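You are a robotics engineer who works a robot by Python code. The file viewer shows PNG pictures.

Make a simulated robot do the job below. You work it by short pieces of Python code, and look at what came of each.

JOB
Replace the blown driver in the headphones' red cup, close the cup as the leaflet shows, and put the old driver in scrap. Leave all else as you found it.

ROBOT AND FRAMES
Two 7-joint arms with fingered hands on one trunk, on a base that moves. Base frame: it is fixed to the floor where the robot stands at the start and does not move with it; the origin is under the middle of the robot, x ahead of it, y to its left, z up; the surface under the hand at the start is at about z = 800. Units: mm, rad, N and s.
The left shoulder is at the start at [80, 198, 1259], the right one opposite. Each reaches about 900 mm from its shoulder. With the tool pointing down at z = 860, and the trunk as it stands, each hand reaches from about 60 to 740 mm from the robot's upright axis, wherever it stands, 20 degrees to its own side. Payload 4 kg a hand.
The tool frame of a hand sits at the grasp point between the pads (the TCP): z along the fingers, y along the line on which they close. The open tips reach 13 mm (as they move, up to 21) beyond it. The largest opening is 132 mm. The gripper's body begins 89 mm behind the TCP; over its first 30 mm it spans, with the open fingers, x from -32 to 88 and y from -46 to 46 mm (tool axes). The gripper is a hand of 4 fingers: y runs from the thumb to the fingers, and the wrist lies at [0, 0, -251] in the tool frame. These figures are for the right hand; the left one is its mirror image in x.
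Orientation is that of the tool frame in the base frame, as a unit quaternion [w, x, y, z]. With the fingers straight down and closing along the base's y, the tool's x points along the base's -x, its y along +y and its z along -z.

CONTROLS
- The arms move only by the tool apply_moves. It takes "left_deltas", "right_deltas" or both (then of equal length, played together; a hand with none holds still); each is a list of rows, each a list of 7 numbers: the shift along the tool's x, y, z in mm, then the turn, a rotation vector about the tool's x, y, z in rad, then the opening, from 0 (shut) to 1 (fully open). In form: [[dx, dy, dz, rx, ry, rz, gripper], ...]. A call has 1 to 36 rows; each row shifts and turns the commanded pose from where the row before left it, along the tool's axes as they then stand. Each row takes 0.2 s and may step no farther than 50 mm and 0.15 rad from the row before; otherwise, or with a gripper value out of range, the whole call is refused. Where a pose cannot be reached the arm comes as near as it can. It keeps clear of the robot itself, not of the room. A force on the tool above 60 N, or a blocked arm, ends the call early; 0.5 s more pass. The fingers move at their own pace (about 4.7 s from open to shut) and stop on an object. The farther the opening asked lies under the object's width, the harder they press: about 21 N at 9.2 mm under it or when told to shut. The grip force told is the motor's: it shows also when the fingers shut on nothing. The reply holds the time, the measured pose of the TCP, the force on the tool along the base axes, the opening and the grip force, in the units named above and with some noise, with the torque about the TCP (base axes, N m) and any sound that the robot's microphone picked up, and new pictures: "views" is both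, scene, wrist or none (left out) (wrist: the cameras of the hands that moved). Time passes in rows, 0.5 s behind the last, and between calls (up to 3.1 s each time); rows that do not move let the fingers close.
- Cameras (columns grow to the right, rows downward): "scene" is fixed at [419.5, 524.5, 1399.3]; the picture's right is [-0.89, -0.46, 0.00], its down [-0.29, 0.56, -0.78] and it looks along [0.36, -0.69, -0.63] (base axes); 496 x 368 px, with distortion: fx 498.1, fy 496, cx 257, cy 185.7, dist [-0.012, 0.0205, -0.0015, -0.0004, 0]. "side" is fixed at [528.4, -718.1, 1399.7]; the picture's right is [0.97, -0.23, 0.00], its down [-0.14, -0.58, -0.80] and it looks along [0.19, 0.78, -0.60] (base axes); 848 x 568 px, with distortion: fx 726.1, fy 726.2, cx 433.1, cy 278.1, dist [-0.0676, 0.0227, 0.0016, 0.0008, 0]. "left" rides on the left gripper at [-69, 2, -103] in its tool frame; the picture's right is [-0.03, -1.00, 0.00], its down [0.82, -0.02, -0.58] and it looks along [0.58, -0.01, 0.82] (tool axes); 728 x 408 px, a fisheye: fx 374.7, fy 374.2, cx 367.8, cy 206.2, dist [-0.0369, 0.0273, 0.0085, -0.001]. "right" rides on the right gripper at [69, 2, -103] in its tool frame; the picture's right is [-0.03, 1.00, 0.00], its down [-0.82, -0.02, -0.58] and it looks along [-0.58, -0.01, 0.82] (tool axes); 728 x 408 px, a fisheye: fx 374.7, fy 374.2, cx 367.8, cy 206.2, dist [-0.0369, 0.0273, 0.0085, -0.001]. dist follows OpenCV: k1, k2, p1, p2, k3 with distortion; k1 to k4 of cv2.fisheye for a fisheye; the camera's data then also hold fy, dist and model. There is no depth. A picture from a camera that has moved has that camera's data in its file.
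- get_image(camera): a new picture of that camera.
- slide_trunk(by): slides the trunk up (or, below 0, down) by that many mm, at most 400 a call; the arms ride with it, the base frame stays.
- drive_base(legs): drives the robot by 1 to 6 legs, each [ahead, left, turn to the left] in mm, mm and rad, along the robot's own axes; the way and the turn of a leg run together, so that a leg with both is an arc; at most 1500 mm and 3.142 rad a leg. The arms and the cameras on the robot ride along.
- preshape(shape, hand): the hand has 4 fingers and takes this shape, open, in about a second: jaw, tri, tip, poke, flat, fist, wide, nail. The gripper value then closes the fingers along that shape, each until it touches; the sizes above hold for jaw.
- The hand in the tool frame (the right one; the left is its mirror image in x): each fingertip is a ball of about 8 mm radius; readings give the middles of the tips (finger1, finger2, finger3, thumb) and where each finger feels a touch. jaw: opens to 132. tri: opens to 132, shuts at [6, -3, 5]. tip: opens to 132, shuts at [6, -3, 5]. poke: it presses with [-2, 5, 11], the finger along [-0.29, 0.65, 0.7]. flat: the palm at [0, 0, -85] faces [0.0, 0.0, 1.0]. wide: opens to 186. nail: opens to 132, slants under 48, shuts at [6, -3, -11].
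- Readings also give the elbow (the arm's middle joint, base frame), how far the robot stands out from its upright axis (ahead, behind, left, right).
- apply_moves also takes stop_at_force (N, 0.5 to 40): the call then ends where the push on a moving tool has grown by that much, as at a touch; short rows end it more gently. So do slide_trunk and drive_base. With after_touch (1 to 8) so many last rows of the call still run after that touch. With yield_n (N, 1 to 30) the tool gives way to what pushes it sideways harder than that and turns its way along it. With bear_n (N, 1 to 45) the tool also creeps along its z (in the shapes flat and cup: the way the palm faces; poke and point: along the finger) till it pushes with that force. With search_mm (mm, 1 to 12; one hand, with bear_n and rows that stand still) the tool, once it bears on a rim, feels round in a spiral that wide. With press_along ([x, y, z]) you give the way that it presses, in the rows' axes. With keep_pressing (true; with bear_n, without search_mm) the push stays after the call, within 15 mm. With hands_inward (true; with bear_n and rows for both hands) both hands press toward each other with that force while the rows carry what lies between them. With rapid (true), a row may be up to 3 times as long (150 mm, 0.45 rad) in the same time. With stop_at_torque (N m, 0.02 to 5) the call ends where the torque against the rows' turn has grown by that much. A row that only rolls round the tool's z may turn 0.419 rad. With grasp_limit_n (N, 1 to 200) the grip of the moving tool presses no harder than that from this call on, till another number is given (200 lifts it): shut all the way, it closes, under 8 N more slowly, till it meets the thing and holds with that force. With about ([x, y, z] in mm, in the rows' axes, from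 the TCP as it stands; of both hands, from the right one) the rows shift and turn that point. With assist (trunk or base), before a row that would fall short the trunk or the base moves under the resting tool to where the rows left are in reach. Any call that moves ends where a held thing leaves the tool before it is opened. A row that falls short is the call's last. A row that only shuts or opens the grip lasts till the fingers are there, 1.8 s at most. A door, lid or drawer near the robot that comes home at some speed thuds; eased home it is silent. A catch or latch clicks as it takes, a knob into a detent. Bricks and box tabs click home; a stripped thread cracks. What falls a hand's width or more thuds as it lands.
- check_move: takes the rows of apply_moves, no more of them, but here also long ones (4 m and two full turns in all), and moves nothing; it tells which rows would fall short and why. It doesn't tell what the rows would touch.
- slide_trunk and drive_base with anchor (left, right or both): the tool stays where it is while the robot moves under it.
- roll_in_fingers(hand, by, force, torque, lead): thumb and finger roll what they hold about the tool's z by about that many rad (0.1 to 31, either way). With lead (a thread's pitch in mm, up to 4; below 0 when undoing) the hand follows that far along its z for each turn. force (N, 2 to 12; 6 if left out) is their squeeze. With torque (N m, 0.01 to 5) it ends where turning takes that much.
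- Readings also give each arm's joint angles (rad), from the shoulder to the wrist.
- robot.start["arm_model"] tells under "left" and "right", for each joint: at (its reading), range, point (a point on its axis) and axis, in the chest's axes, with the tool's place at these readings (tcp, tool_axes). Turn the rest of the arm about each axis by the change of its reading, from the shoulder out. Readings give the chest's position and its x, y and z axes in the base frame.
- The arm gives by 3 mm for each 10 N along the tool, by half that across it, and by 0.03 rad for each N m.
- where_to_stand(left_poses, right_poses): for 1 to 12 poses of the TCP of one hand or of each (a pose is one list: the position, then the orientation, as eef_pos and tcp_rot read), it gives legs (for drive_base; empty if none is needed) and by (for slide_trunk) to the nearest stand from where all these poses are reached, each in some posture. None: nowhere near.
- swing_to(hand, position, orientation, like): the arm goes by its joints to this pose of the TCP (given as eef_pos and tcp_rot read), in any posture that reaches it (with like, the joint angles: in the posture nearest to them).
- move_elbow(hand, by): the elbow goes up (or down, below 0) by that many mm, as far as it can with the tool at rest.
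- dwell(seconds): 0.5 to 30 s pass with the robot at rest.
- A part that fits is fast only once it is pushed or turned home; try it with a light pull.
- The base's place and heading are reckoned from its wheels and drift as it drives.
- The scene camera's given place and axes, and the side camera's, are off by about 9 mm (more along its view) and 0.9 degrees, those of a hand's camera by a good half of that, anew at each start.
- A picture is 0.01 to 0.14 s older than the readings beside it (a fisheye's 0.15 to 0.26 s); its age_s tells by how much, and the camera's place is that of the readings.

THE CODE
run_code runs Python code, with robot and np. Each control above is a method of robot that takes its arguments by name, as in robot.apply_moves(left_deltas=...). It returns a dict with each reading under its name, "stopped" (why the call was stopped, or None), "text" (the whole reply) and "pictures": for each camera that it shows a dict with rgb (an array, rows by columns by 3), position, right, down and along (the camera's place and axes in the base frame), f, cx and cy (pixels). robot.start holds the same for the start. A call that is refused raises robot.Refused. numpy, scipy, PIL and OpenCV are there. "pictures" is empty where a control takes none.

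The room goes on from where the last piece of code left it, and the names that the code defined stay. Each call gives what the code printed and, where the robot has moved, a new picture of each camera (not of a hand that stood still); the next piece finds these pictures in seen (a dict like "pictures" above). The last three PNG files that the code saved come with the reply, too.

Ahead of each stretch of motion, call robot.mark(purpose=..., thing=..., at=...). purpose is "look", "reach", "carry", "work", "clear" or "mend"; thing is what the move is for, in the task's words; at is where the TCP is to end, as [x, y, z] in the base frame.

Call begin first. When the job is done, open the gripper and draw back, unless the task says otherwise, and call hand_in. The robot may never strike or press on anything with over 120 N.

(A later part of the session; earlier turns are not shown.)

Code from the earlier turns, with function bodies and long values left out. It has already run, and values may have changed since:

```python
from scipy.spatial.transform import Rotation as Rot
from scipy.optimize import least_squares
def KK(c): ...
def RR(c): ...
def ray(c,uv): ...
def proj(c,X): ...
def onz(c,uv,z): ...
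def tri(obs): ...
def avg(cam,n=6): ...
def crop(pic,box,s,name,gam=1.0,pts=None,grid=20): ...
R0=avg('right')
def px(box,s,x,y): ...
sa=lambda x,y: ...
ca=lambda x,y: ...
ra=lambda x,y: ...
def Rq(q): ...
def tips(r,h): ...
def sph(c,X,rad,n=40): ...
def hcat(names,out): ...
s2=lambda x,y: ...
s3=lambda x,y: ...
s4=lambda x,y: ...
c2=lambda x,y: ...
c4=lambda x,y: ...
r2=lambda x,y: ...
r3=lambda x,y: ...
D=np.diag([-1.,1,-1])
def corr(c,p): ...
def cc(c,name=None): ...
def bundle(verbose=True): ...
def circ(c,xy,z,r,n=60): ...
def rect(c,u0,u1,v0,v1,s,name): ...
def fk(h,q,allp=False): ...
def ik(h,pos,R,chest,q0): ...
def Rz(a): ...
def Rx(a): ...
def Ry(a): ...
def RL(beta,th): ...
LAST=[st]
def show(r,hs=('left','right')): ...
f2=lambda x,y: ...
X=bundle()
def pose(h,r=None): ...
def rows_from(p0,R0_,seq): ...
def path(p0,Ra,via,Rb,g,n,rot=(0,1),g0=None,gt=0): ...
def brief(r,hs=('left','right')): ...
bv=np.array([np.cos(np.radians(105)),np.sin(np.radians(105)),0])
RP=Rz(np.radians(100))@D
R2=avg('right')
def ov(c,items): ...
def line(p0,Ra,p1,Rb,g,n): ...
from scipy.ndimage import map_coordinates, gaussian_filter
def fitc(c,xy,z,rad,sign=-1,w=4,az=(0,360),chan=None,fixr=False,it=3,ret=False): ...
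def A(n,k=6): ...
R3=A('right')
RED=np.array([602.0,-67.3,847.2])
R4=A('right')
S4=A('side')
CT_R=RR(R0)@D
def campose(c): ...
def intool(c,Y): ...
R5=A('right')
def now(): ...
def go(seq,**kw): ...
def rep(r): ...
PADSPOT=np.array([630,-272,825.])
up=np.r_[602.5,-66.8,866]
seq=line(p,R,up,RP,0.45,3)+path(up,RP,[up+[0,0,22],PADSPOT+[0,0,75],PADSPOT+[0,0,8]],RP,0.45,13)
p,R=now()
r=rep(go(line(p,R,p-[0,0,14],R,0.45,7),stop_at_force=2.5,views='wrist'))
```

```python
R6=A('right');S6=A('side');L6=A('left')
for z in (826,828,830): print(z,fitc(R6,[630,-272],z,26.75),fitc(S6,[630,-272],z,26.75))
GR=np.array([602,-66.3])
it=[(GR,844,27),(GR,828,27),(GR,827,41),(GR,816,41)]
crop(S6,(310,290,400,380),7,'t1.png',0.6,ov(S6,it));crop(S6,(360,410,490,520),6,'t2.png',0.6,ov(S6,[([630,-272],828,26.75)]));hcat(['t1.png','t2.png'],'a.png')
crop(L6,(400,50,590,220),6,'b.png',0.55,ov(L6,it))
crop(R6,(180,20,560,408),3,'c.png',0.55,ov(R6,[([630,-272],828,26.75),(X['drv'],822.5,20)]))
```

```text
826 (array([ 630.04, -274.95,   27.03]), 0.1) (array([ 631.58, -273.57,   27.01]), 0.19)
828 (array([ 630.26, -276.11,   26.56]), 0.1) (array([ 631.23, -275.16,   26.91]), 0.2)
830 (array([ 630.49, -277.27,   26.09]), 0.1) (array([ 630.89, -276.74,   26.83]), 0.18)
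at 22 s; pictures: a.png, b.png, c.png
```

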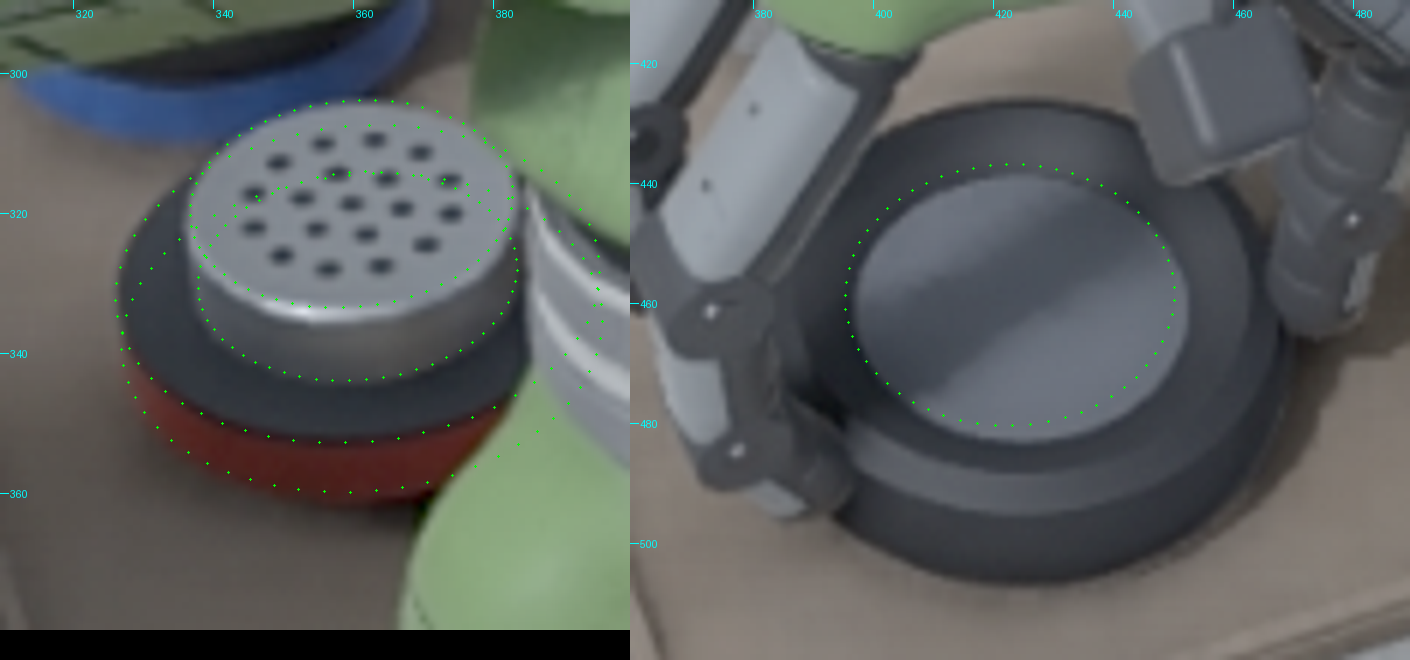

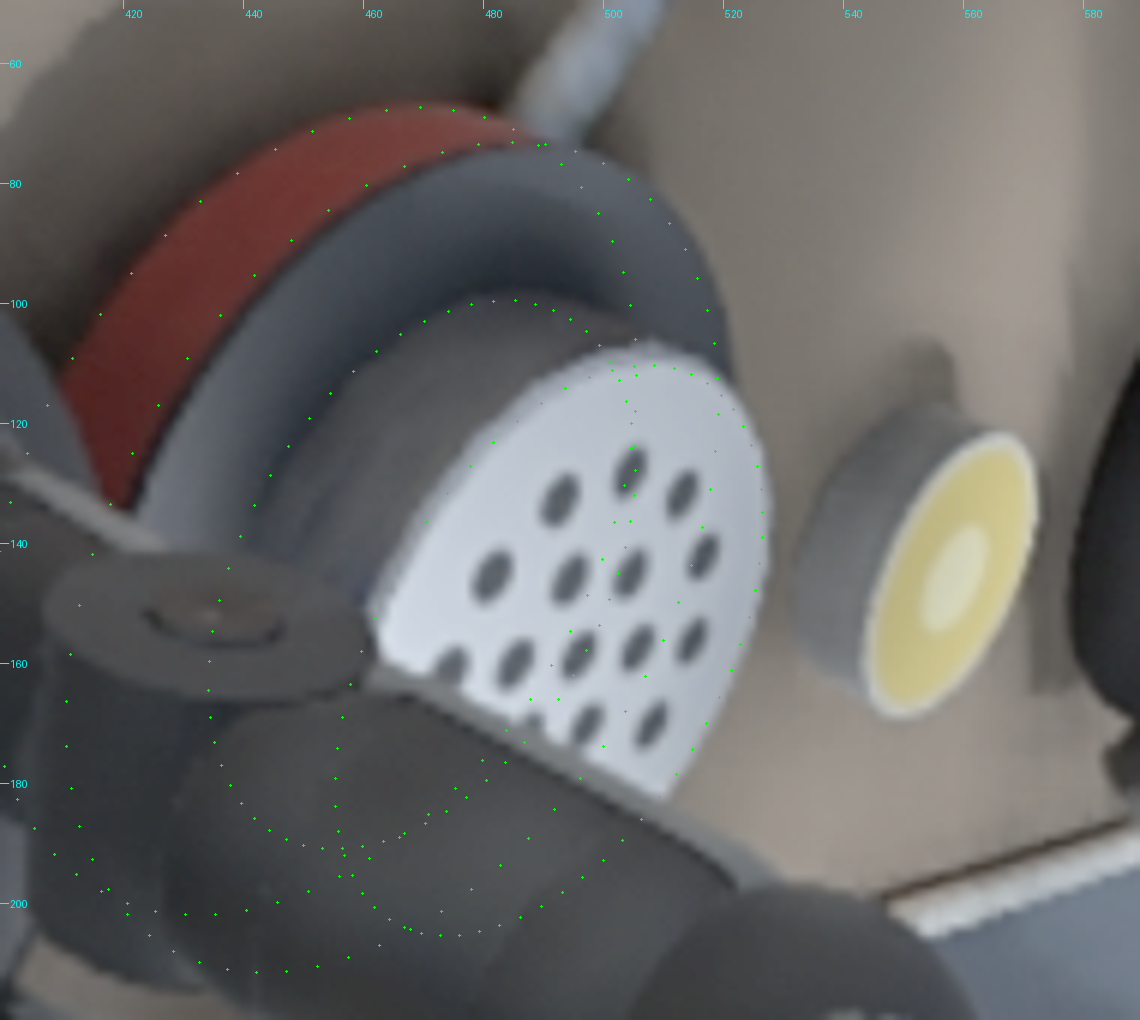

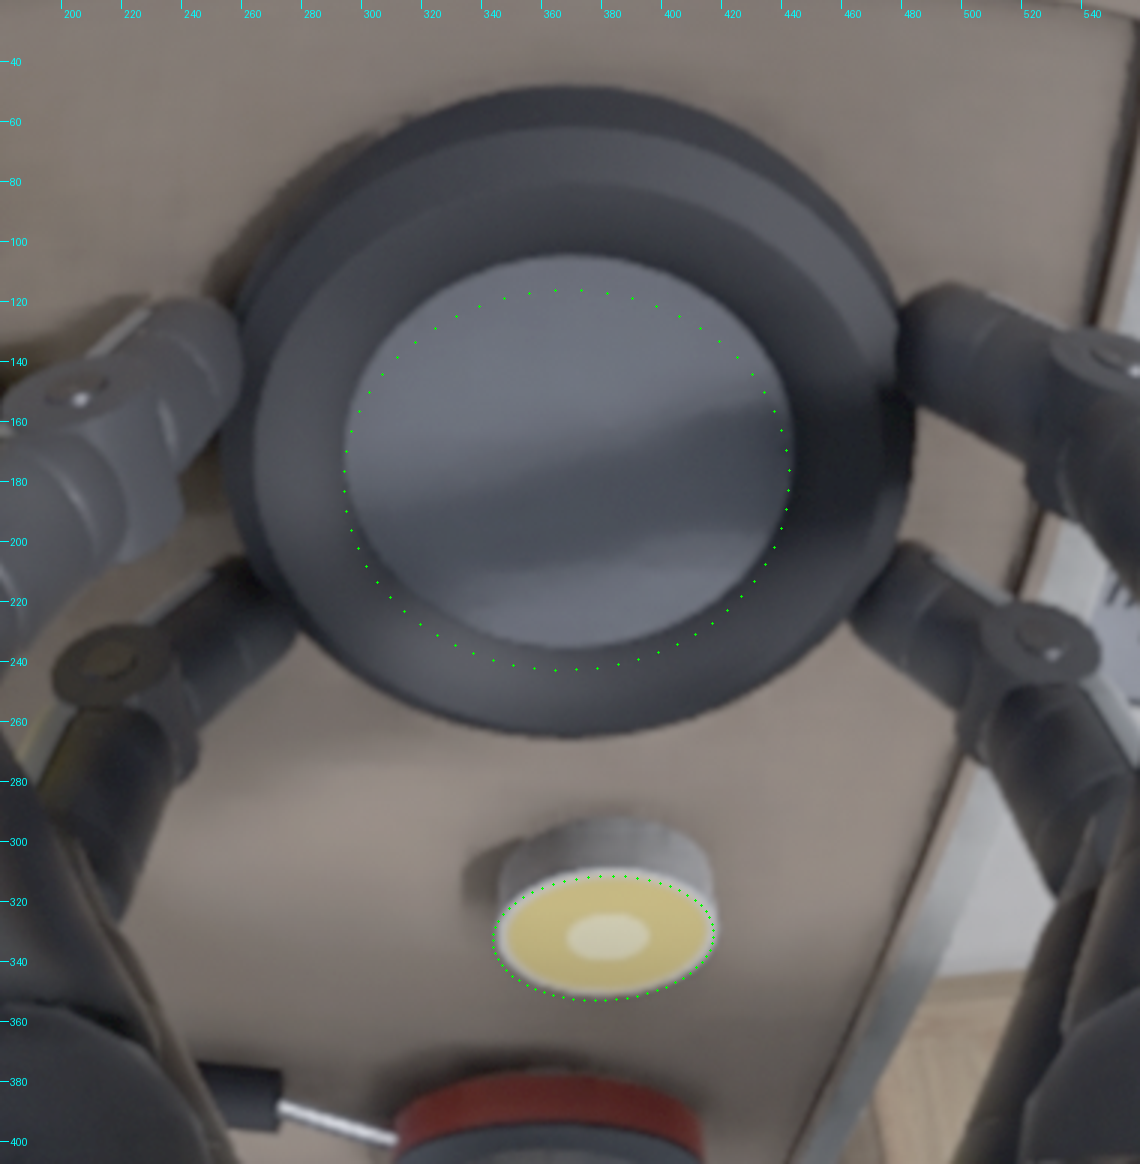

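```python
PADXY=np.array([630.2,-275.8,827.3])
def toolpt(c,uv,x,p,R):
    k=cc(c);o=R.T@(k['position']-p);d=R.T@ray(k,uv);return (o+d*(x-o[0])/d[0]).round(1)
pl,Rl=pose('left')
for uv in [(440,153),(540,215),(291,143),(207,200)]:
    t=toolpt(L6,uv,-27,pl,Rl);t[0]=0;w=pl+Rl@t;print('L',t,w.round(0),np.hypot(*(w[:2]-GR)).round(0))
p,R=campose(R6)
for uv in [(207,153),(555,140),(618,203)]: print('R',toolpt(R6,uv,27,p,R))
print(fitc(S6,GR,844,27,az=(30,170)), tri([(cc(S6),px((310,290),7,351,204)),(cc(L6),px((400,50),6,578,654))]))
```

```text
L [  0.  -20.3 -17.7] [595.  13. 885.] 79.0
L [  0.  -38.6 -44.7] [595.  11. 917.] 77.0
L [  0.   19.7 -13.6] [587.  44. 861.] 111.0
L [  0.   33.9 -41.7] [580.  70. 878.] 138.0
R [ 27.  -46.4 -18.6]
R [ 27.  55. -13.]
R [ 27.   57.7 -46. ]
(array([601.73, -67.51,  27.25]), 0.11) (array([602.3, -67.3, 844.1]), [array([0.4, 0. ]), array([-0.4,  0.9])])
at 22 s; pictures: none, as the robot has not moved
```

```python
GR=np.array([602.2,-67.0,844.])
def RY(deg): return Rz(np.radians(deg))@D
p,R=now();pl,Rl=pose('left')
H=np.r_[GR[:2],868]
up=p+[0,0,14]
seq=[(p,R,0.70)]*4+line(p,R,up,R,0.70,2)+path(up,R,[up+[0,0,30],H+[0,-15,30],H],RY(-25),0.46,17,g0=0.70,gt=0.1)
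L2p=np.r_[(pl+20*bv)[:2],866]
sl=line(pl,Rl,pl+[0,0,16],Rl,0,4)+line(pl+[0,0,16],Rl,L2p+[0,0,9],Rl,0,4)
sl+=[sl[-1]]*(len(seq)-len(sl))
robot.mark(purpose='reach',thing='grille',at=H.tolist())
r=robot.apply_moves(right_deltas=rows_from(p,R,seq),left_deltas=rows_from(pl,Rl,sl));brief(r)
R7=A('right')
print(campose(R7)[0],fitc(R7,GR,844,27,az=(-110,60)))
crop(R7,(0,0,728,408),2,'a.png',0.6,ov(R7,[(GR,844,27),(GR,827,41)]))
```

```text
clock: 27.5
left_eef_pos: [586.3, 37.3, 862.6]
left_tcp_rot: [0.035, -0.126, 0.958, -0.256]
left_contact_force: [-0.3, -0.3, 4.1]
left_torque: [0.07, -0.01, -0.01]
left_width: 2.9
left_finger_force: 2.7
left_fingertips: [[-18.0, 5.4, 3.9], [18.5, 5.0, 2.4], [17.7, -8.5, 5.5], [-18.5, -8.0, 4.2]]
left_touch: [[-18.1, 27.1, -1.5], [18.1, 27.3, -1.9], -, -]
left_joint angles: [-0.105, -0.157, 0.723, 1.484, 2.812, 2.279, -1.852]
right_eef_pos: [602.9, -67.7, 868.4]
right_tcp_rot: [0.002, 0.219, 0.976, 0.004]
right_contact_force: [0.3, 0.3, -0.5]
right_torque: [0.01, -0.03, 0.0]
right_width: 60.5
right_finger_force: 0.0
right_fingertips: [[18.0, 37.4, 5.1], [-17.3, 38.4, 5.1], [-18.0, -37.7, 5.2], [17.6, -38.1, 4.6]]
right_joint angles: [-0.291, -0.005, 0.946, 1.068, 2.032, 2.66, 1.189]
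left joints allow a turn about the tool's z of: [1.047, -4.887]
right joints allow a turn about the tool's z of: [1.92, -4.538]
chest position: [94.2, 0.5, 1261.2]
stopped: None
[603.19405093 -67.69079651 867.97036875] (array([601.45, -66.75,  27.04]), 0.09)
at 27 s; pictures: scene, right, left, side, a.png
```

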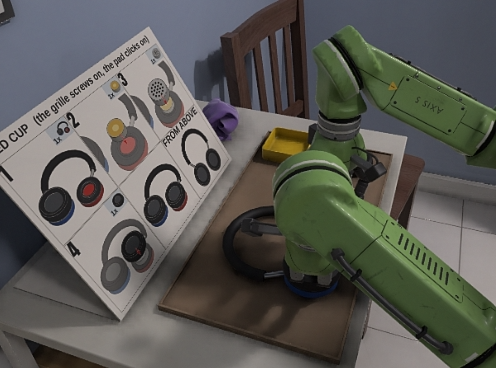

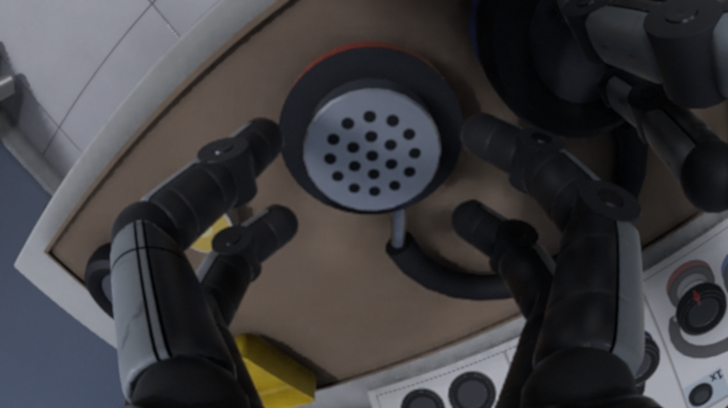

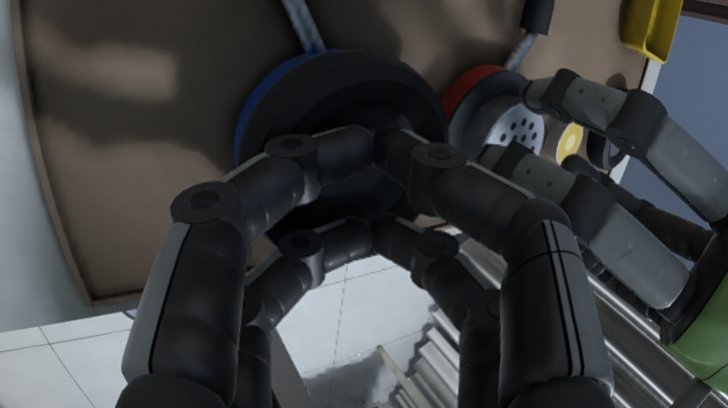

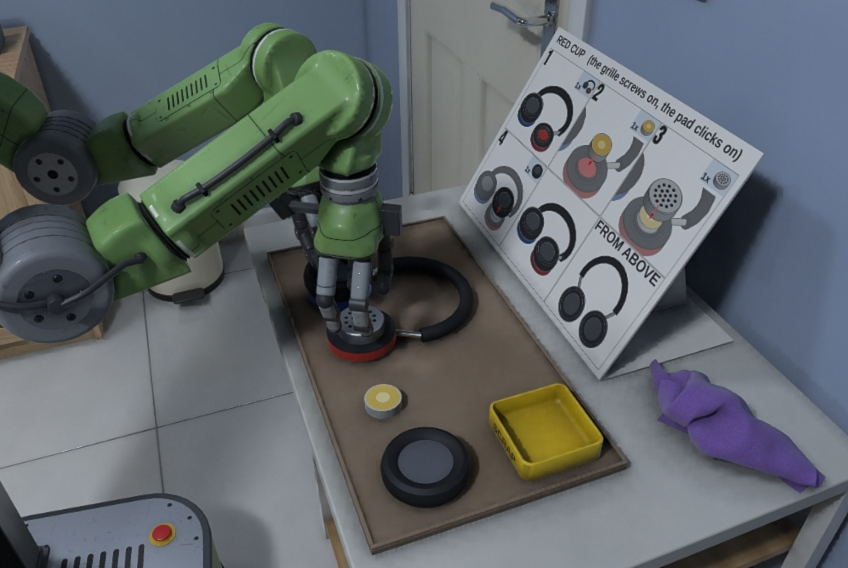

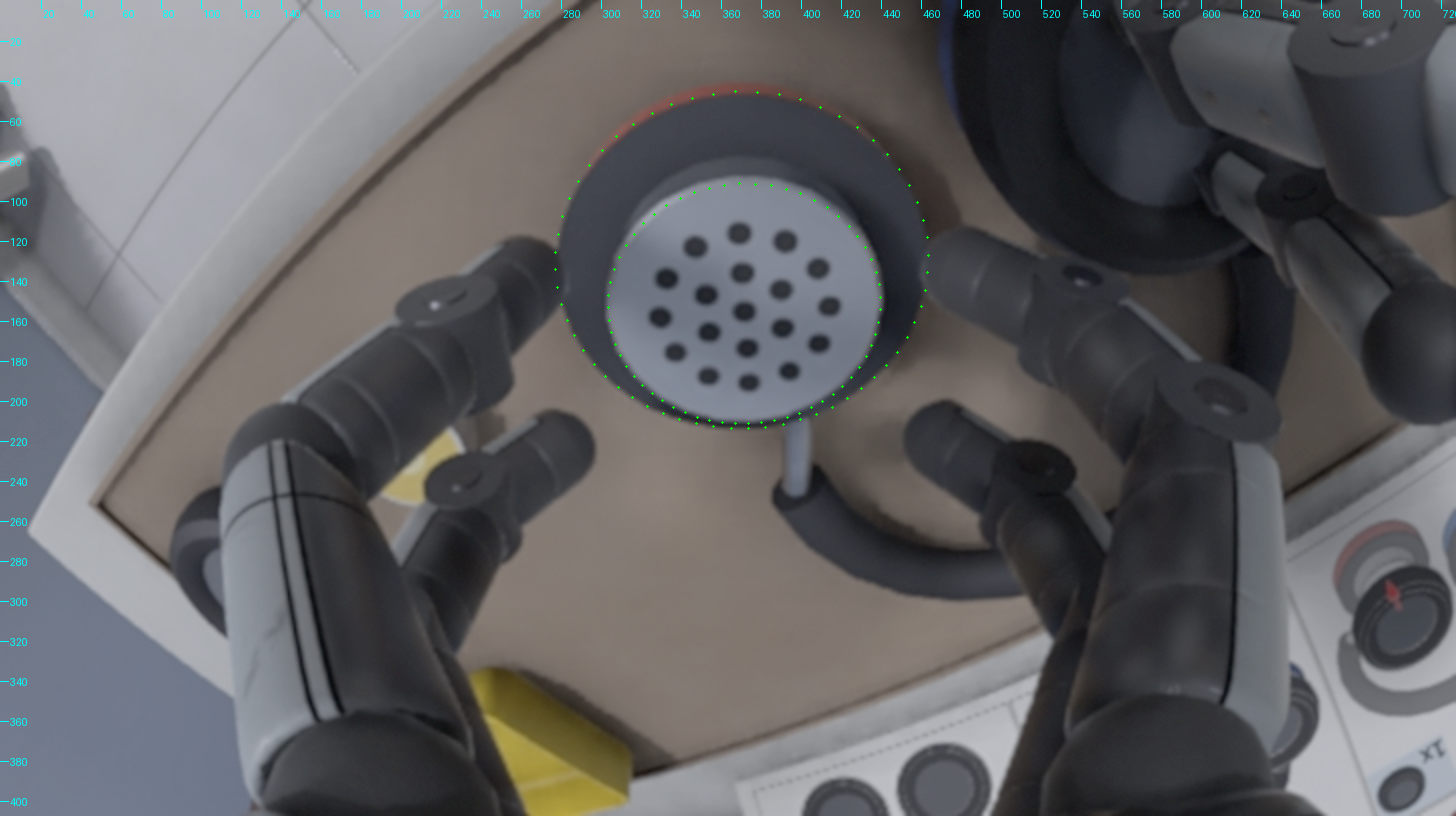

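```python
def holes(c,xy,z):
    k=cc(c);g=gaussian_filter(c['rgb'].astype(float).mean(2),.7);t=np.linspace(0,2*np.pi,360,endpoint=False);out=[]
    for rad,n in((8.3,6),(17,11)):
        u=proj(k,np.c_[xy[0]+rad*np.cos(t),xy[1]+rad*np.sin(t),np.full(360,z)]);v=-map_coordinates(g,[u[:,1],u[:,0]],order=1)
        out.append(((v-v.mean())*np.exp(1j*n*t)).mean())
    a=np.radians(np.arange(0,360,.25));sc=(out[0]/abs(out[0])*np.exp(-6j*a)).real+(out[1]/abs(out[1])*np.exp(-11j*a)).real
    return float(np.degrees(a[sc.argmax()])),round(float(sc.max()),3),(np.degrees(np.angle(out))/[6,11]).round(1),np.abs(out).round(1)
c0=onz(cc(R7),f2(744.5,311.5),844);print(c0,holes(R7,c0,844))
pl,Rl=pose('left')
robot.mark(purpose='work',thing='headphones (hold down at the blue cup)',at=[586,38,858])
r=brief(robot.apply_moves(left_deltas=[[0,0,0,0,0,0,0]]*5,bear_n=20,press_along=(Rl.T@[0,0,-1.]).tolist(),keep_pressing=True),['left'])
R8=A('right');f8=fitc(R8,GR,844,27,az=(-110,60));print(campose(R8)[0],f8)
```

```text
[601.70210714 -66.84086444 844.        ] (155.5, 1.971, array([-22.6,  -8.8]), array([19.2,  0.8]))
clock: 28.8
left_eef_pos: [585.3, 39.1, 862.0]
left_tcp_rot: [0.037, -0.127, 0.959, -0.252]
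left_contact_force: [-4.6, 2.9, 20.0]
left_mean force: [-2.51, 1.25, 15.96]
left_still pressing with: 20
left_torque: [0.42, 0.19, 0.0]
left_width: 3.8
left_finger_force: 3.1
left_fingertips: [[-17.8, 3.2, 3.2], [18.1, 2.5, 1.5], [17.5, -9.9, 4.7], [-18.5, -8.4, 5.8]]
left_touch: [[-18.1, 25.7, -3.1], [17.7, 25.3, -2.5], -, -]
left_joint angles: [-0.105, -0.152, 0.716, 1.477, 2.81, 2.271, -1.85]
left joints allow a turn about the tool's z of: [1.047, -4.887]
chest position: [90.2, 1.5, 1262.0]
stopped: None
[602.690003   -66.47315591 868.96423622] (array([601.82, -65.93,  27.24]), 0.1)
at 29 s; pictures: scene, side
```

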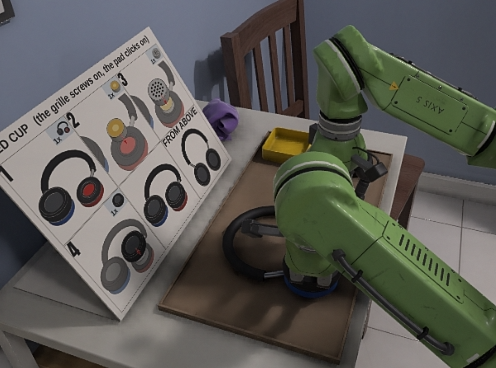

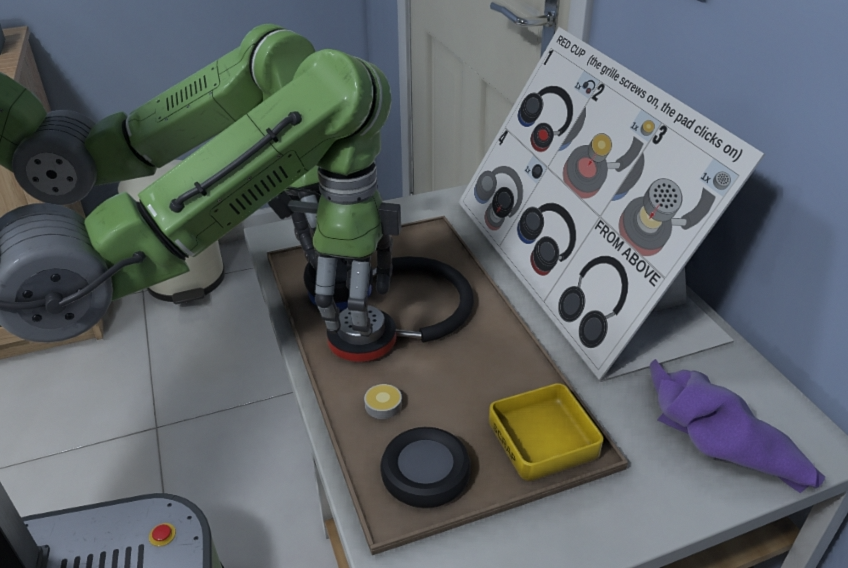

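```python
def holes(c,xy,z):
    k=cc(c);g=gaussian_filter(c['rgb'].astype(float).mean(2),.7);t=np.linspace(0,2*np.pi,360,endpoint=False)
    u=proj(k,np.c_[xy[0]+8.3*np.cos(t),xy[1]+8.3*np.sin(t),np.full(360,z)]);v=-map_coordinates(g,[u[:,1],u[:,0]],order=1)
    o=((v-v.mean())*np.exp(6j*t)).mean();return round(float(np.degrees(np.angle(o))/6),1),round(float(abs(o)),1)
GR=np.array([601.8,-66.4,844.])
p,R=now();G=np.r_[GR[:2],842]
robot.mark(purpose='reach',thing='grille',at=G.tolist())
r=rep(go(path(p,R,[G],RY(-25),0.43,5)+[(G,RY(-25),0.15)]*3,grasp_limit_n=16))
R9=A('right');f=fitc(R9,GR,844,27,az=(-110,60));print(f,intool(R9,np.r_[f[0][:2],844]),holes(R9,f[0],844))
```

```text
right_eef_pos [602.3, -66.6, 842.7]
  right_contact_force [-2.4, 0.4, 2.4]
  right_mean force [-0.47, -0.59, 1.08]
  right_torque [-0.14, -0.11, -0.02]
  right_width 37.6
  right_finger_force 16.5
  right_fingertips [[17.5, 25.8, 4.1], [-17.7, 27.9, 5.0], [-18.1, -27.9, 4.8], [20.2, -24.3, 4.2]]
  right_touch [[15.1, 23.4, 3.9], [-16.0, 24.5, 5.8], [-16.7, -23.8, 6.7], [15.7, -20.8, 3.4]]
  left_contact_force [-3.3, 0.3, 19.2]
  left_still pressing with 20
  ['clock: 32.1', "right joints allow a turn about the tool's z of: [1.92, -4.538]"]
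  campose [600.9 -67.1 842.6] rot [  0.   -0.  -25.3] q [-0.295, 0.024, 0.827, 1.11, 2.103, 2.569, 1.265]
(array([601.14, -66.46,  26.75]), 0.1) [ 0.07  0.69 -1.37] (-22.6, 19.3)
at 32 s; pictures: scene, right, side
```

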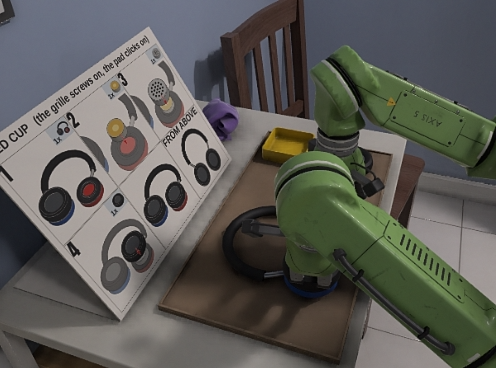

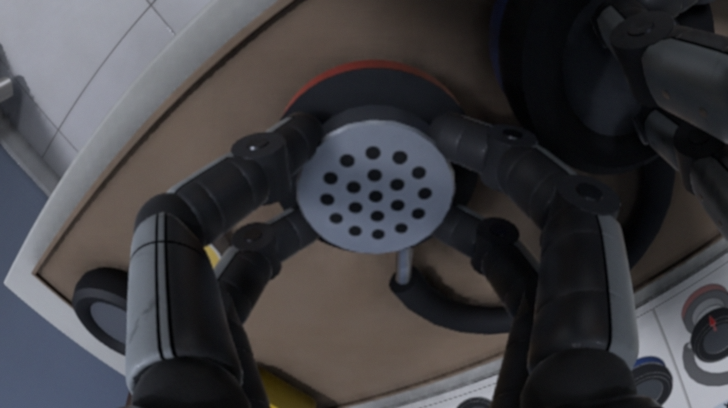

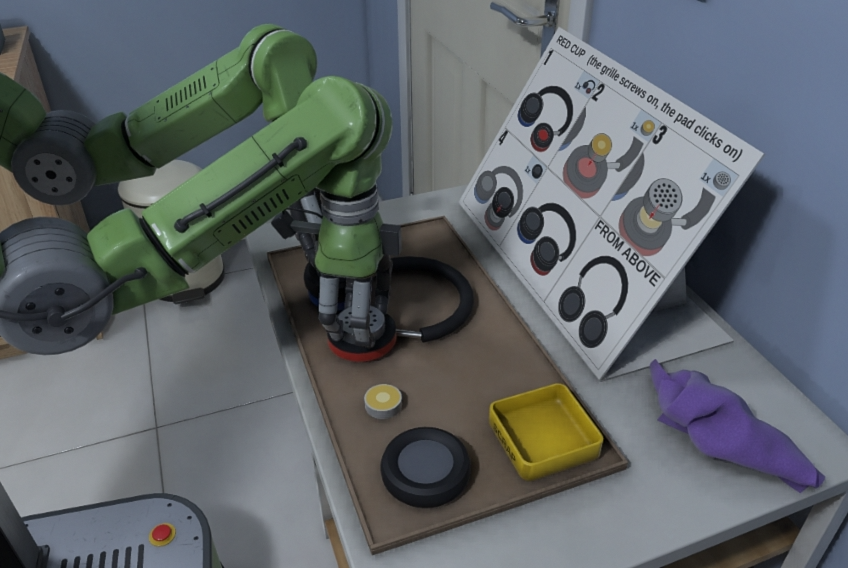

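```python
robot.mark(purpose='work',thing='grille (unscrew)',at=[601.8,-66.4,844])
r=rep(robot.apply_moves(right_deltas=[[0,0,-0.08,0,0,-0.1,0.15]]*7,stop_at_torque=1.0))
def grille(z=844):
    c=A('right',3);p,R=campose(c);yaw=np.degrees(np.arctan2(-R[1,0],-R[0,0]))
    f=fitc(c,p[:2],z,27,az=(yaw-80,yaw+80));k=cc(c)
    # centre hole
    g=gaussian_filter(c['rgb'].astype(float).mean(2),2.5);u=proj(k,np.r_[f[0][:2],z]).round().astype(int)
    w=g[u[1]-7:u[1]+8,u[0]-7:u[0]+8];m=np.clip(np.percentile(w,30)-w,0,None);yy,xx=np.mgrid[-7:8,-7:8];uv=u+np.array([(m*xx).sum(),(m*yy).sum()])/m.sum()
    ctr=onz(k,uv,z);a,amp=holes(c,ctr,z)
    # fit all 19 holes for 3-D place
    ang=np.radians(np.r_[0,a+60*np.arange(6),a+HOFF[0]+30*np.arange(12)]);rad=np.r_[0,[HOFF[1]]*6,[HOFF[2]]*12]
    M=np.c_[rad*np.cos(ang),rad*np.sin(ang),0*rad];U=proj(k,ctr+M)
    for j in range(3):
        for i in range(19):
            u=U[i].round().astype(int);w=g[u[1]-7:u[1]+8,u[0]-7:u[0]+8];m=np.clip(np.percentile(w,30)-w,0,None);U[i]=u+np.array([(m*xx).sum(),(m*yy).sum()])/m.sum()
    s=least_squares(lambda q:(proj(k,q[:3]+M@Rot.from_rotvec(q[3:]).as_matrix().T)-U).ravel(),np.r_[ctr,0,0,0],loss='soft_l1',f_scale=.3)
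    print('grille at',s.x[:3].round(2),'in tool',intool(c,s.x[:3]),'tilt',np.degrees(s.x[3:5]).round(1),'angle',round(a+np.degrees(s.x[5]),1),'hand yaw',round(yaw,1),'rel',round((a+np.degrees(s.x[5])-yaw)%60,1),'res',np.abs(s.fun).mean().round(2))
    return c,s.x,U
k=cc(R7);E=onz(k,np.array([f2(*u) for u in [(739,233),(785,241),(818,268),(830,306),(819,343),(789,371),(748,382),(708,376),(675,352),(660,317),(667,278),(695,246)]]),844);E-=E.mean(0)
I=onz(k,np.array([f2(*u) for u in [(742,272),(781,290),(783,328),(747,348),(709,332),(706,294)]]),844);I-=I.mean(0)
HOFF=[np.degrees(np.angle(np.exp(12j*np.arctan2(E[:,1],E[:,0])).mean()))/12+22.6,np.hypot(I[:,0],I[:,1]).mean(),np.hypot(E[:,0],E[:,1]).mean()];print(HOFF)
_=grille()
```

```text
right_eef_pos [601.8, -66.6, 840.8]
  right_contact_force [-2.7, -2.3, 0.5]
  right_torque [-0.02, -0.08, -0.05]
  right_width 38.1
  right_finger_force 15.9
  right_fingertips [[18.2, 26.0, 3.9], [-17.7, 27.9, 5.0], [-18.1, -27.9, 4.8], [19.8, -25.5, 5.1]]
  right_touch [[15.3, 21.6, 3.9], [-15.8, 24.4, 4.9], [-17.3, -23.8, 5.5], [15.5, -21.2, 4.1]]
  left_contact_force [-4.1, 1.6, 18.8]
  left_still pressing with 20
  ['clock: 33.9', "right joints allow a turn about the tool's z of: [2.618, -3.84]"]
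  campose [602.3 -66.7 842.2] rot [-0.1 -0.2 15.3] q [-0.295, -0.023, 0.941, 1.009, 2.159, 2.494, 0.618]
[30.04855338704179, 8.482908089388674, 16.78474579558187]
grille at [602.88 -66.03 843.5 ] in tool [-0.75  0.45 -1.32] tilt [-0.5 -0.2] angle 18.2 hand yaw 15.3 rel 2.9 res 0.11
at 34 s; pictures: scene, right, side
```

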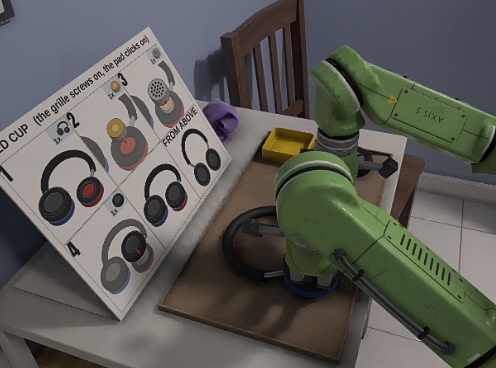

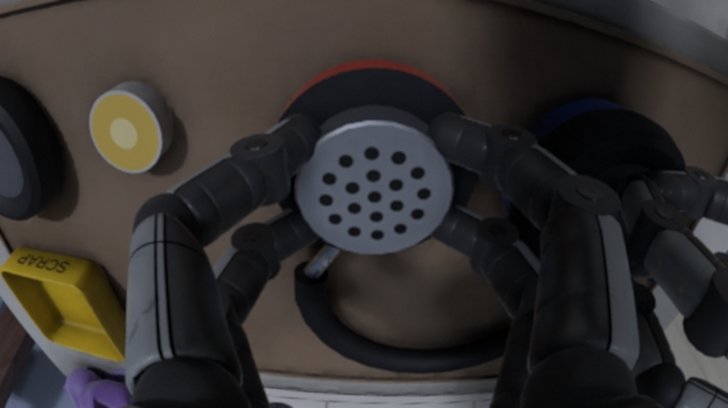

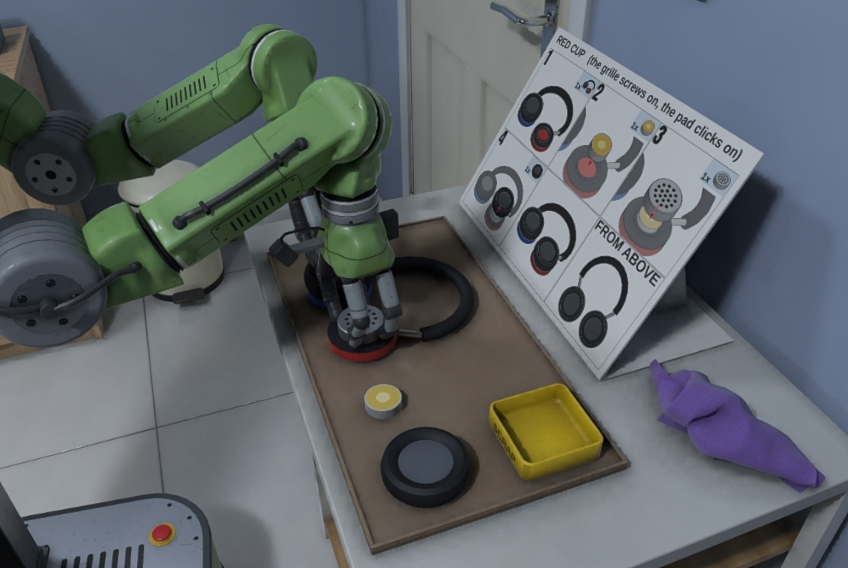

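```python
def roll(total,dz,g,n=None,**kw):
    n=n or int(np.ceil(abs(total)/0.3))
    try: return robot.apply_moves(right_deltas=[[0,0,dz/n,0,0,total/n,g]]*n,**kw)
    except robot.Refused as e:
        print('refused',e);n=int(np.ceil(abs(total)/0.148))
        return robot.apply_moves(right_deltas=[[0,0,dz/n,0,0,total/n,g]]*n,**kw)
r=rep(roll(-3.5,-1.6,0.15,stop_at_torque=0.6))
_=grille(845)
```

```text
right_eef_pos [602.4, -66.3, 842.6]
  right_contact_force [0.4, -0.1, 0.7]
  right_torque [-0.02, -0.01, -0.01]
  right_width 38.0
  right_finger_force 15.8
  right_fingertips [[18.2, 26.0, 3.9], [-17.7, 27.9, 5.0], [-18.1, -27.9, 4.8], [17.4, -25.2, 4.8]]
  right_touch [[15.1, 21.9, 3.4], [-14.5, 24.8, 4.5], [-17.0, -22.7, 5.1], [15.0, -20.9, 3.1]]
  left_contact_force [-2.4, 1.5, 20.0]
  left_still pressing with 20
  ['clock: 36.8', "right joints allow a turn about the tool's z of: [6.109, -0.349]"]
  campose [601.9 -66.6 844. ] rot [  -0.5   -0.3 -144.2] q [-0.297, -0.15, 1.421, 0.457, 2.391, 2.152, -2.646]
grille at [601.46 -67.57 845.4 ] in tool [-0.94  0.58 -1.36] tilt [0.2 0.1] angle -21.1 hand yaw -144.2 rel 3.2 res 0.12
at 37 s; pictures: scene, right, side
```

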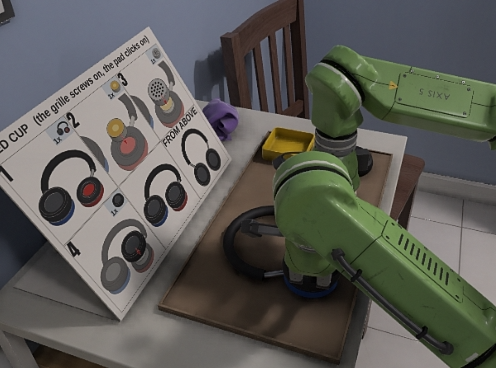

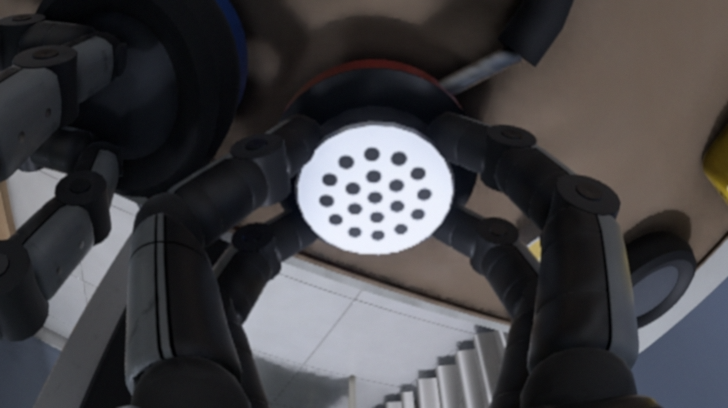

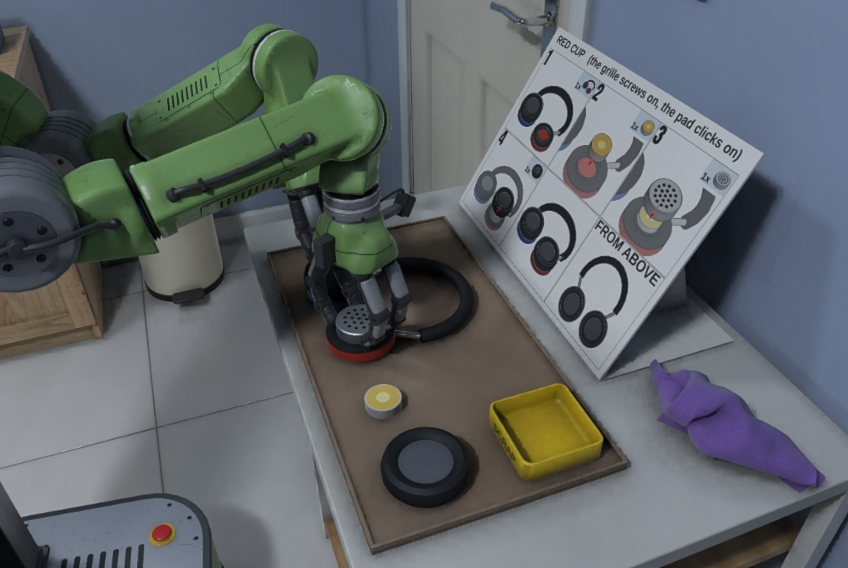

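```python
r=rep(robot.apply_moves(right_deltas=[[0,0,-1,0,0,0,0.15]]*4,stop_at_force=3.5))
_=grille(846)
```

```text
right_eef_pos [602.1, -66.8, 842.9]
  right_contact_force [0.2, 1.3, -1.3]
  right_torque [-0.04, 0.0, -0.03]
  right_width 38.0
  right_finger_force 16.6
  right_fingertips [[18.2, 26.0, 3.9], [-17.7, 27.9, 5.0], [-18.1, -27.9, 4.8], [17.4, -25.2, 4.8]]
  right_touch [[15.2, 21.8, 4.2], [-14.1, 23.9, 4.7], [-16.9, -22.8, 5.7], [15.3, -20.7, 3.8]]
  left_contact_force [-2.2, 1.5, 19.5]
  left_still pressing with 20
  ['clock: 40.0', "right joints allow a turn about the tool's z of: [6.109, -0.349]", "stopped in row 3 (right hand): the force on the tool changed by as much as was asked; the commanded pose now lies on the row's line, as far along as the tool got"]
  campose [602.4 -67.3 842.8] rot [  -0.4   -0.4 -144.5] q [-0.297, -0.155, 1.422, 0.461, 2.389, 2.154, -2.642]
grille at [602.01 -68.31 844.04] in tool [-0.88  0.51 -1.25] tilt [0.1 0. ] angle -21.3 hand yaw -144.5 rel 3.3 res 0.12
at 40 s; pictures: scene, side
```

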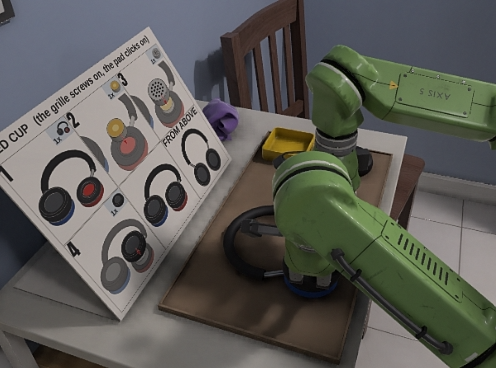

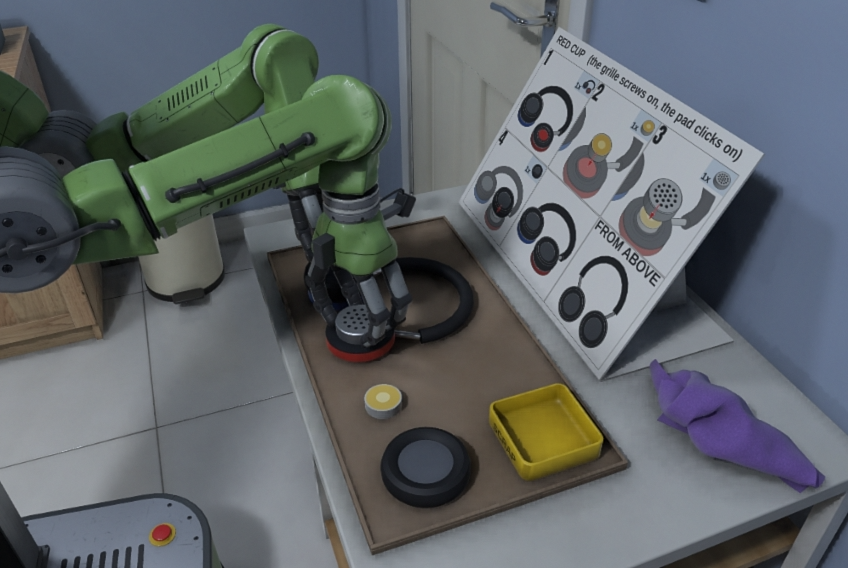

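```python
def rewind(total,gopen=0.42,gshut=0.15,dz=0):
    n=int(np.ceil(abs(total)/0.39))
    rows=[[0,0,0,0,0,0,gopen]]+[[0,0,dz/n,0,0,total/n,gopen]]*n+[[0,0,0,0,0,0,gshut]]*2
    return robot.apply_moves(right_deltas=rows)
r=rep(rewind(4.2));_=grille(845)
if not r['stopped']:
    r=rep(roll(-4.2,-2.0,0.15,stop_at_torque=0.6));_=grille(846)
```

```text
right_eef_pos [603.2, -68.2, 843.0]
  right_contact_force [0.7, -2.7, 0.4]
  right_mean force [0.39, -1.04, 0.29]
  right_torque [-0.03, -0.03, -0.02]
  right_width 39.1
  right_finger_force 15.3
  right_fingertips [[18.3, 27.2, 5.2], [-17.8, 25.4, 4.8], [-18.1, -27.9, 4.8], [19.2, -27.3, 4.4]]
  right_touch [[15.9, 23.3, 5.2], [-15.3, 22.4, 5.7], [-15.3, -24.3, 5.2], [15.4, -23.2, 4.2]]
  left_contact_force [-1.5, 1.6, 19.3]
  left_still pressing with 20
  ['clock: 48.0', "right joints allow a turn about the tool's z of: [1.92, -4.538]"]
  campose [603.7 -66.7 843.9] rot [ -0.    0.2 -25.2] q [-0.293, 0.049, 0.78, 1.145, 2.075, 2.604, 1.236]
grille at [602.5  -66.24 844.96] in tool [ 1.26 -0.06 -1.02] tilt [-0.2  0.3] angle -20.9 hand yaw -25.2 rel 4.3 res 0.15
  right_eef_pos [602.3, -68.4, 846.0]
  right_contact_force [1.1, -3.0, 0.1]
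  right_torque [-0.05, -0.07, -0.03]
  right_width 39.2
  right_finger_force 15.5
  right_fingertips [[18.3, 27.2, 5.2], [-17.8, 25.4, 4.8], [-17.9, -26.8, 5.6], [19.2, -27.3, 4.4]]
  right_touch [[16.5, 23.2, 5.0], [-15.6, 21.6, 4.9], [-15.2, -23.0, 5.3], [15.9, -23.0, 4.6]]
  left_contact_force [-1.0, 2.7, 19.9]
  left_still pressing with 20
  ['clock: 51.6', "right joints allow a turn about the tool's z of: [6.109, -0.349]"]
  campose [603.2 -67.8 845.7] rot [  -0.3   -0.5 -144.1] q [-0.297, -0.162, 1.419, 0.482, 2.381, 2.164, -2.656]
grille at [604.26 -67.08 846.97] in tool [ 1.25  0.1  -1.27] tilt [-0.4  0.2] angle -19.9 hand yaw -144.1 rel 4.2 res 0.12
at 52 s; pictures: scene, side
```

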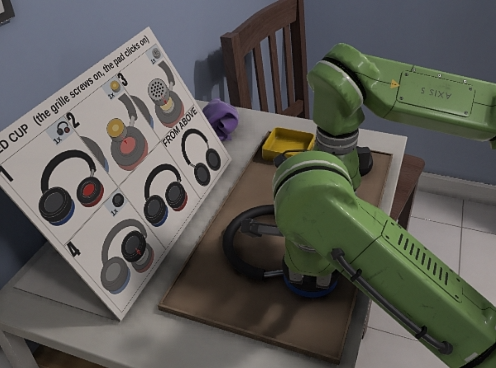

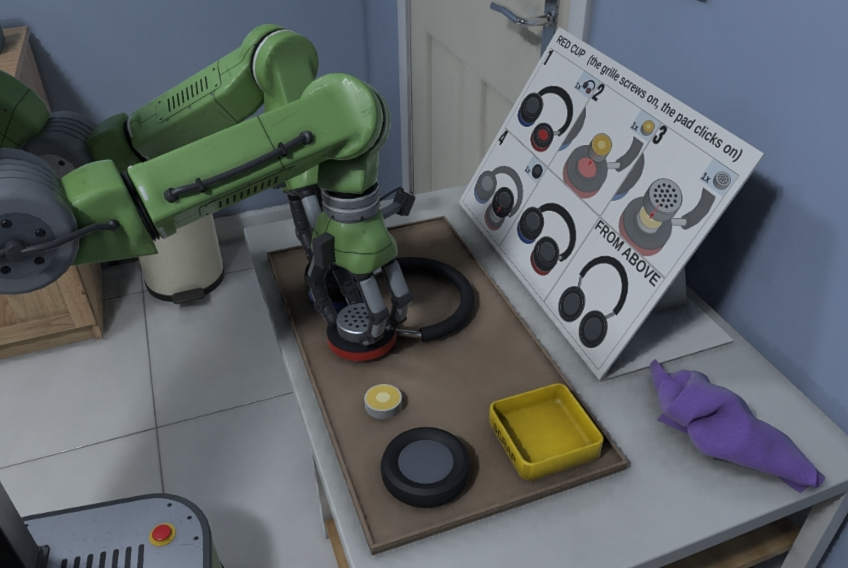

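```python
r=rep(robot.apply_moves(right_deltas=[[0,0,-1,0,0,0,0.15]]*5,stop_at_force=3.5))
_=grille(848)
```

```text
right_eef_pos [602.4, -69.0, 845.3]
  right_contact_force [0.4, -3.2, -2.9]
  right_torque [-0.12, -0.05, 0.05]
  right_width 39.2
  right_finger_force 16.4
  right_fingertips [[18.3, 27.2, 5.2], [-17.8, 25.4, 4.8], [-17.9, -26.8, 5.6], [19.2, -27.3, 4.4]]
  right_touch [[16.2, 23.2, 4.8], [-14.7, 22.0, 4.5], [-15.3, -22.6, 4.9], [16.1, -23.6, 4.6]]
  left_contact_force [-1.1, 1.6, 19.6]
  left_still pressing with 20
  ['clock: 55.1', "right joints allow a turn about the tool's z of: [6.109, -0.349]", "stopped in row 4 (right hand): the force on the tool changed by as much as was asked; the commanded pose now lies on the row's line, as far along as the tool got"]
  campose [603.4 -67.2 846.2] rot [  -0.4   -0.4 -144.3] q [-0.297, -0.159, 1.419, 0.48, 2.379, 2.168, -2.656]
grille at [604.57 -66.57 847.39] in tool [ 1.28  0.03 -1.26] tilt [-0.4  0.3] angle -20.0 hand yaw -144.3 rel 4.3 res 0.12
at 55 s; pictures: scene, side
```

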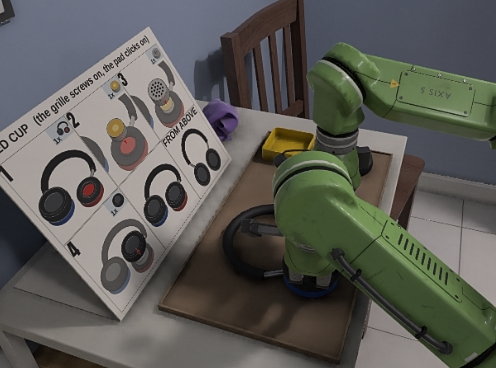

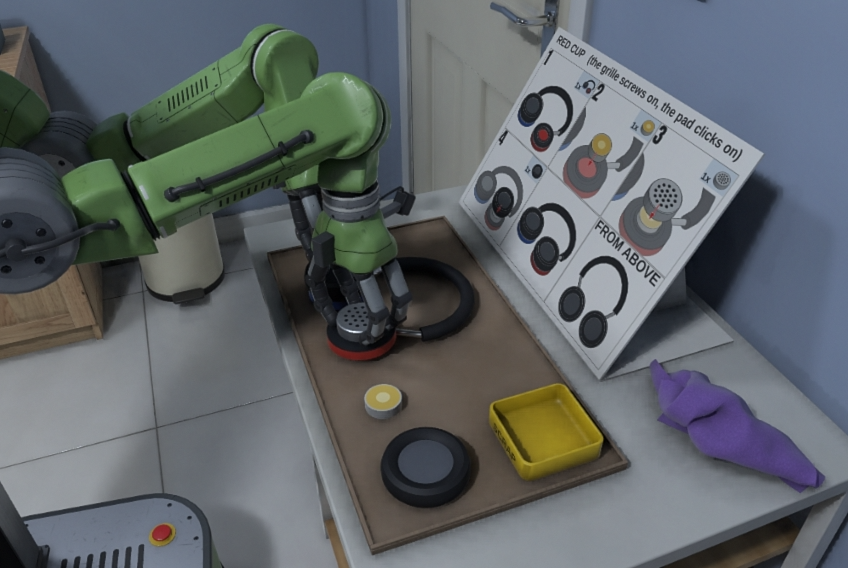

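```python
r=rep(rewind(4.2,dz=2.0));_=grille(847)
if not r['stopped']:
    r=rep(roll(-4.2,-2.5,0.15,stop_at_torque=0.6));_=grille(848)
    if not r['stopped']:
        r=rep(robot.apply_moves(right_deltas=[[0,0,-1.2,0,0,0,0.15]]*5,stop_at_force=3.5));_=grille(now()[0][2]+1.5)
```

```text
right_eef_pos [602.2, -66.1, 844.6]
  right_contact_force [-1.5, 0.2, -0.1]
  right_mean force [-0.24, 0.43, -0.02]
  right_torque [-0.02, -0.03, 0.03]
  right_width 38.1
  right_finger_force 11.6
  right_fingertips [[19.2, 24.2, 4.8], [-17.9, 27.3, 4.8], [-17.7, -28.8, 5.0], [18.9, -25.7, 5.6]]
  right_touch [[14.3, 22.5, 5.1], [-15.0, 22.9, 5.5], [-17.7, -23.5, 4.8], [15.5, -21.7, 4.6]]
  left_contact_force [-0.6, 1.0, 19.9]
  left_still pressing with 20
  ['clock: 61.9', "right joints allow a turn about the tool's z of: [1.92, -4.538]"]
  campose [602.5 -65.3 844.5] rot [  0.2   0.2 -25. ] q [-0.293, 0.058, 0.752, 1.166, 2.073, 2.609, 1.232]
grille at [603.16 -65.97 845.76] in tool [-0.9  -0.36 -1.24] tilt [0.2 0.3] angle -19.6 hand yaw -25.0 rel 5.4 res 0.15
  right_eef_pos [602.8, -67.1, 847.2]
  right_contact_force [-0.1, 0.5, -1.8]
  right_torque [0.01, -0.03, 0.02]
  right_width 38.7
  right_finger_force 10.8
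  right_fingertips [[19.2, 24.2, 4.8], [-17.9, 27.3, 4.8], [-17.7, -28.8, 5.0], [18.9, -25.7, 5.6]]
  right_touch [[14.3, 21.6, 5.0], [-15.4, 22.7, 5.4], [-17.4, -23.8, 4.9], [15.7, -22.3, 4.2]]
  left_contact_force [-0.9, 1.2, 19.8]
  left_still pressing with 20
  ['clock: 66.0', "right joints allow a turn about the tool's z of: [6.109, -0.349]"]
  campose [602.7 -66.2 847.5] rot [  -0.3    0.3 -144.6] q [-0.293, -0.157, 1.401, 0.499, 2.384, 2.175, -2.656]
grille at [601.76 -66.55 848.97] in tool [-0.97 -0.27 -1.57] tilt [0.6 0.1] angle -19.3 hand yaw -144.6 rel 5.3 res 0.12
  right_eef_pos [602.7, -66.9, 852.6]
  right_contact_force [-0.1, -0.4, -0.3]
  right_torque [-0.01, -0.01, -0.01]
  right_width 38.7
  right_finger_force 11.1
  right_fingertips [[19.2, 24.2, 4.8], [-17.9, 27.3, 4.8], [-17.7, -28.8, 5.0], [18.9, -25.7, 5.6]]
  right_touch [[14.2, 21.7, 4.6], [-15.3, 22.4, 4.9], [-17.2, -24.3, 4.9], [15.8, -22.3, 3.8]]
  left_contact_force [-0.8, 1.0, 18.8]
  left_still pressing with 20
  ['clock: 67.5', "right joints allow a turn about the tool's z of: [6.109, -0.349]"]
  campose [602.8 -67.9 853.1] rot [  -0.1    0.1 -144.6] q [-0.291, -0.161, 1.419, 0.497, 2.374, 2.192, -2.669]
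grille at [601.87 -68.25 854.64] in tool [-0.96 -0.24 -1.58] tilt [ 0.6 -0. ] angle -19.3 hand yaw -144.6 rel 5.3 res 0.12
at 68 s; pictures: scene, right, side
```

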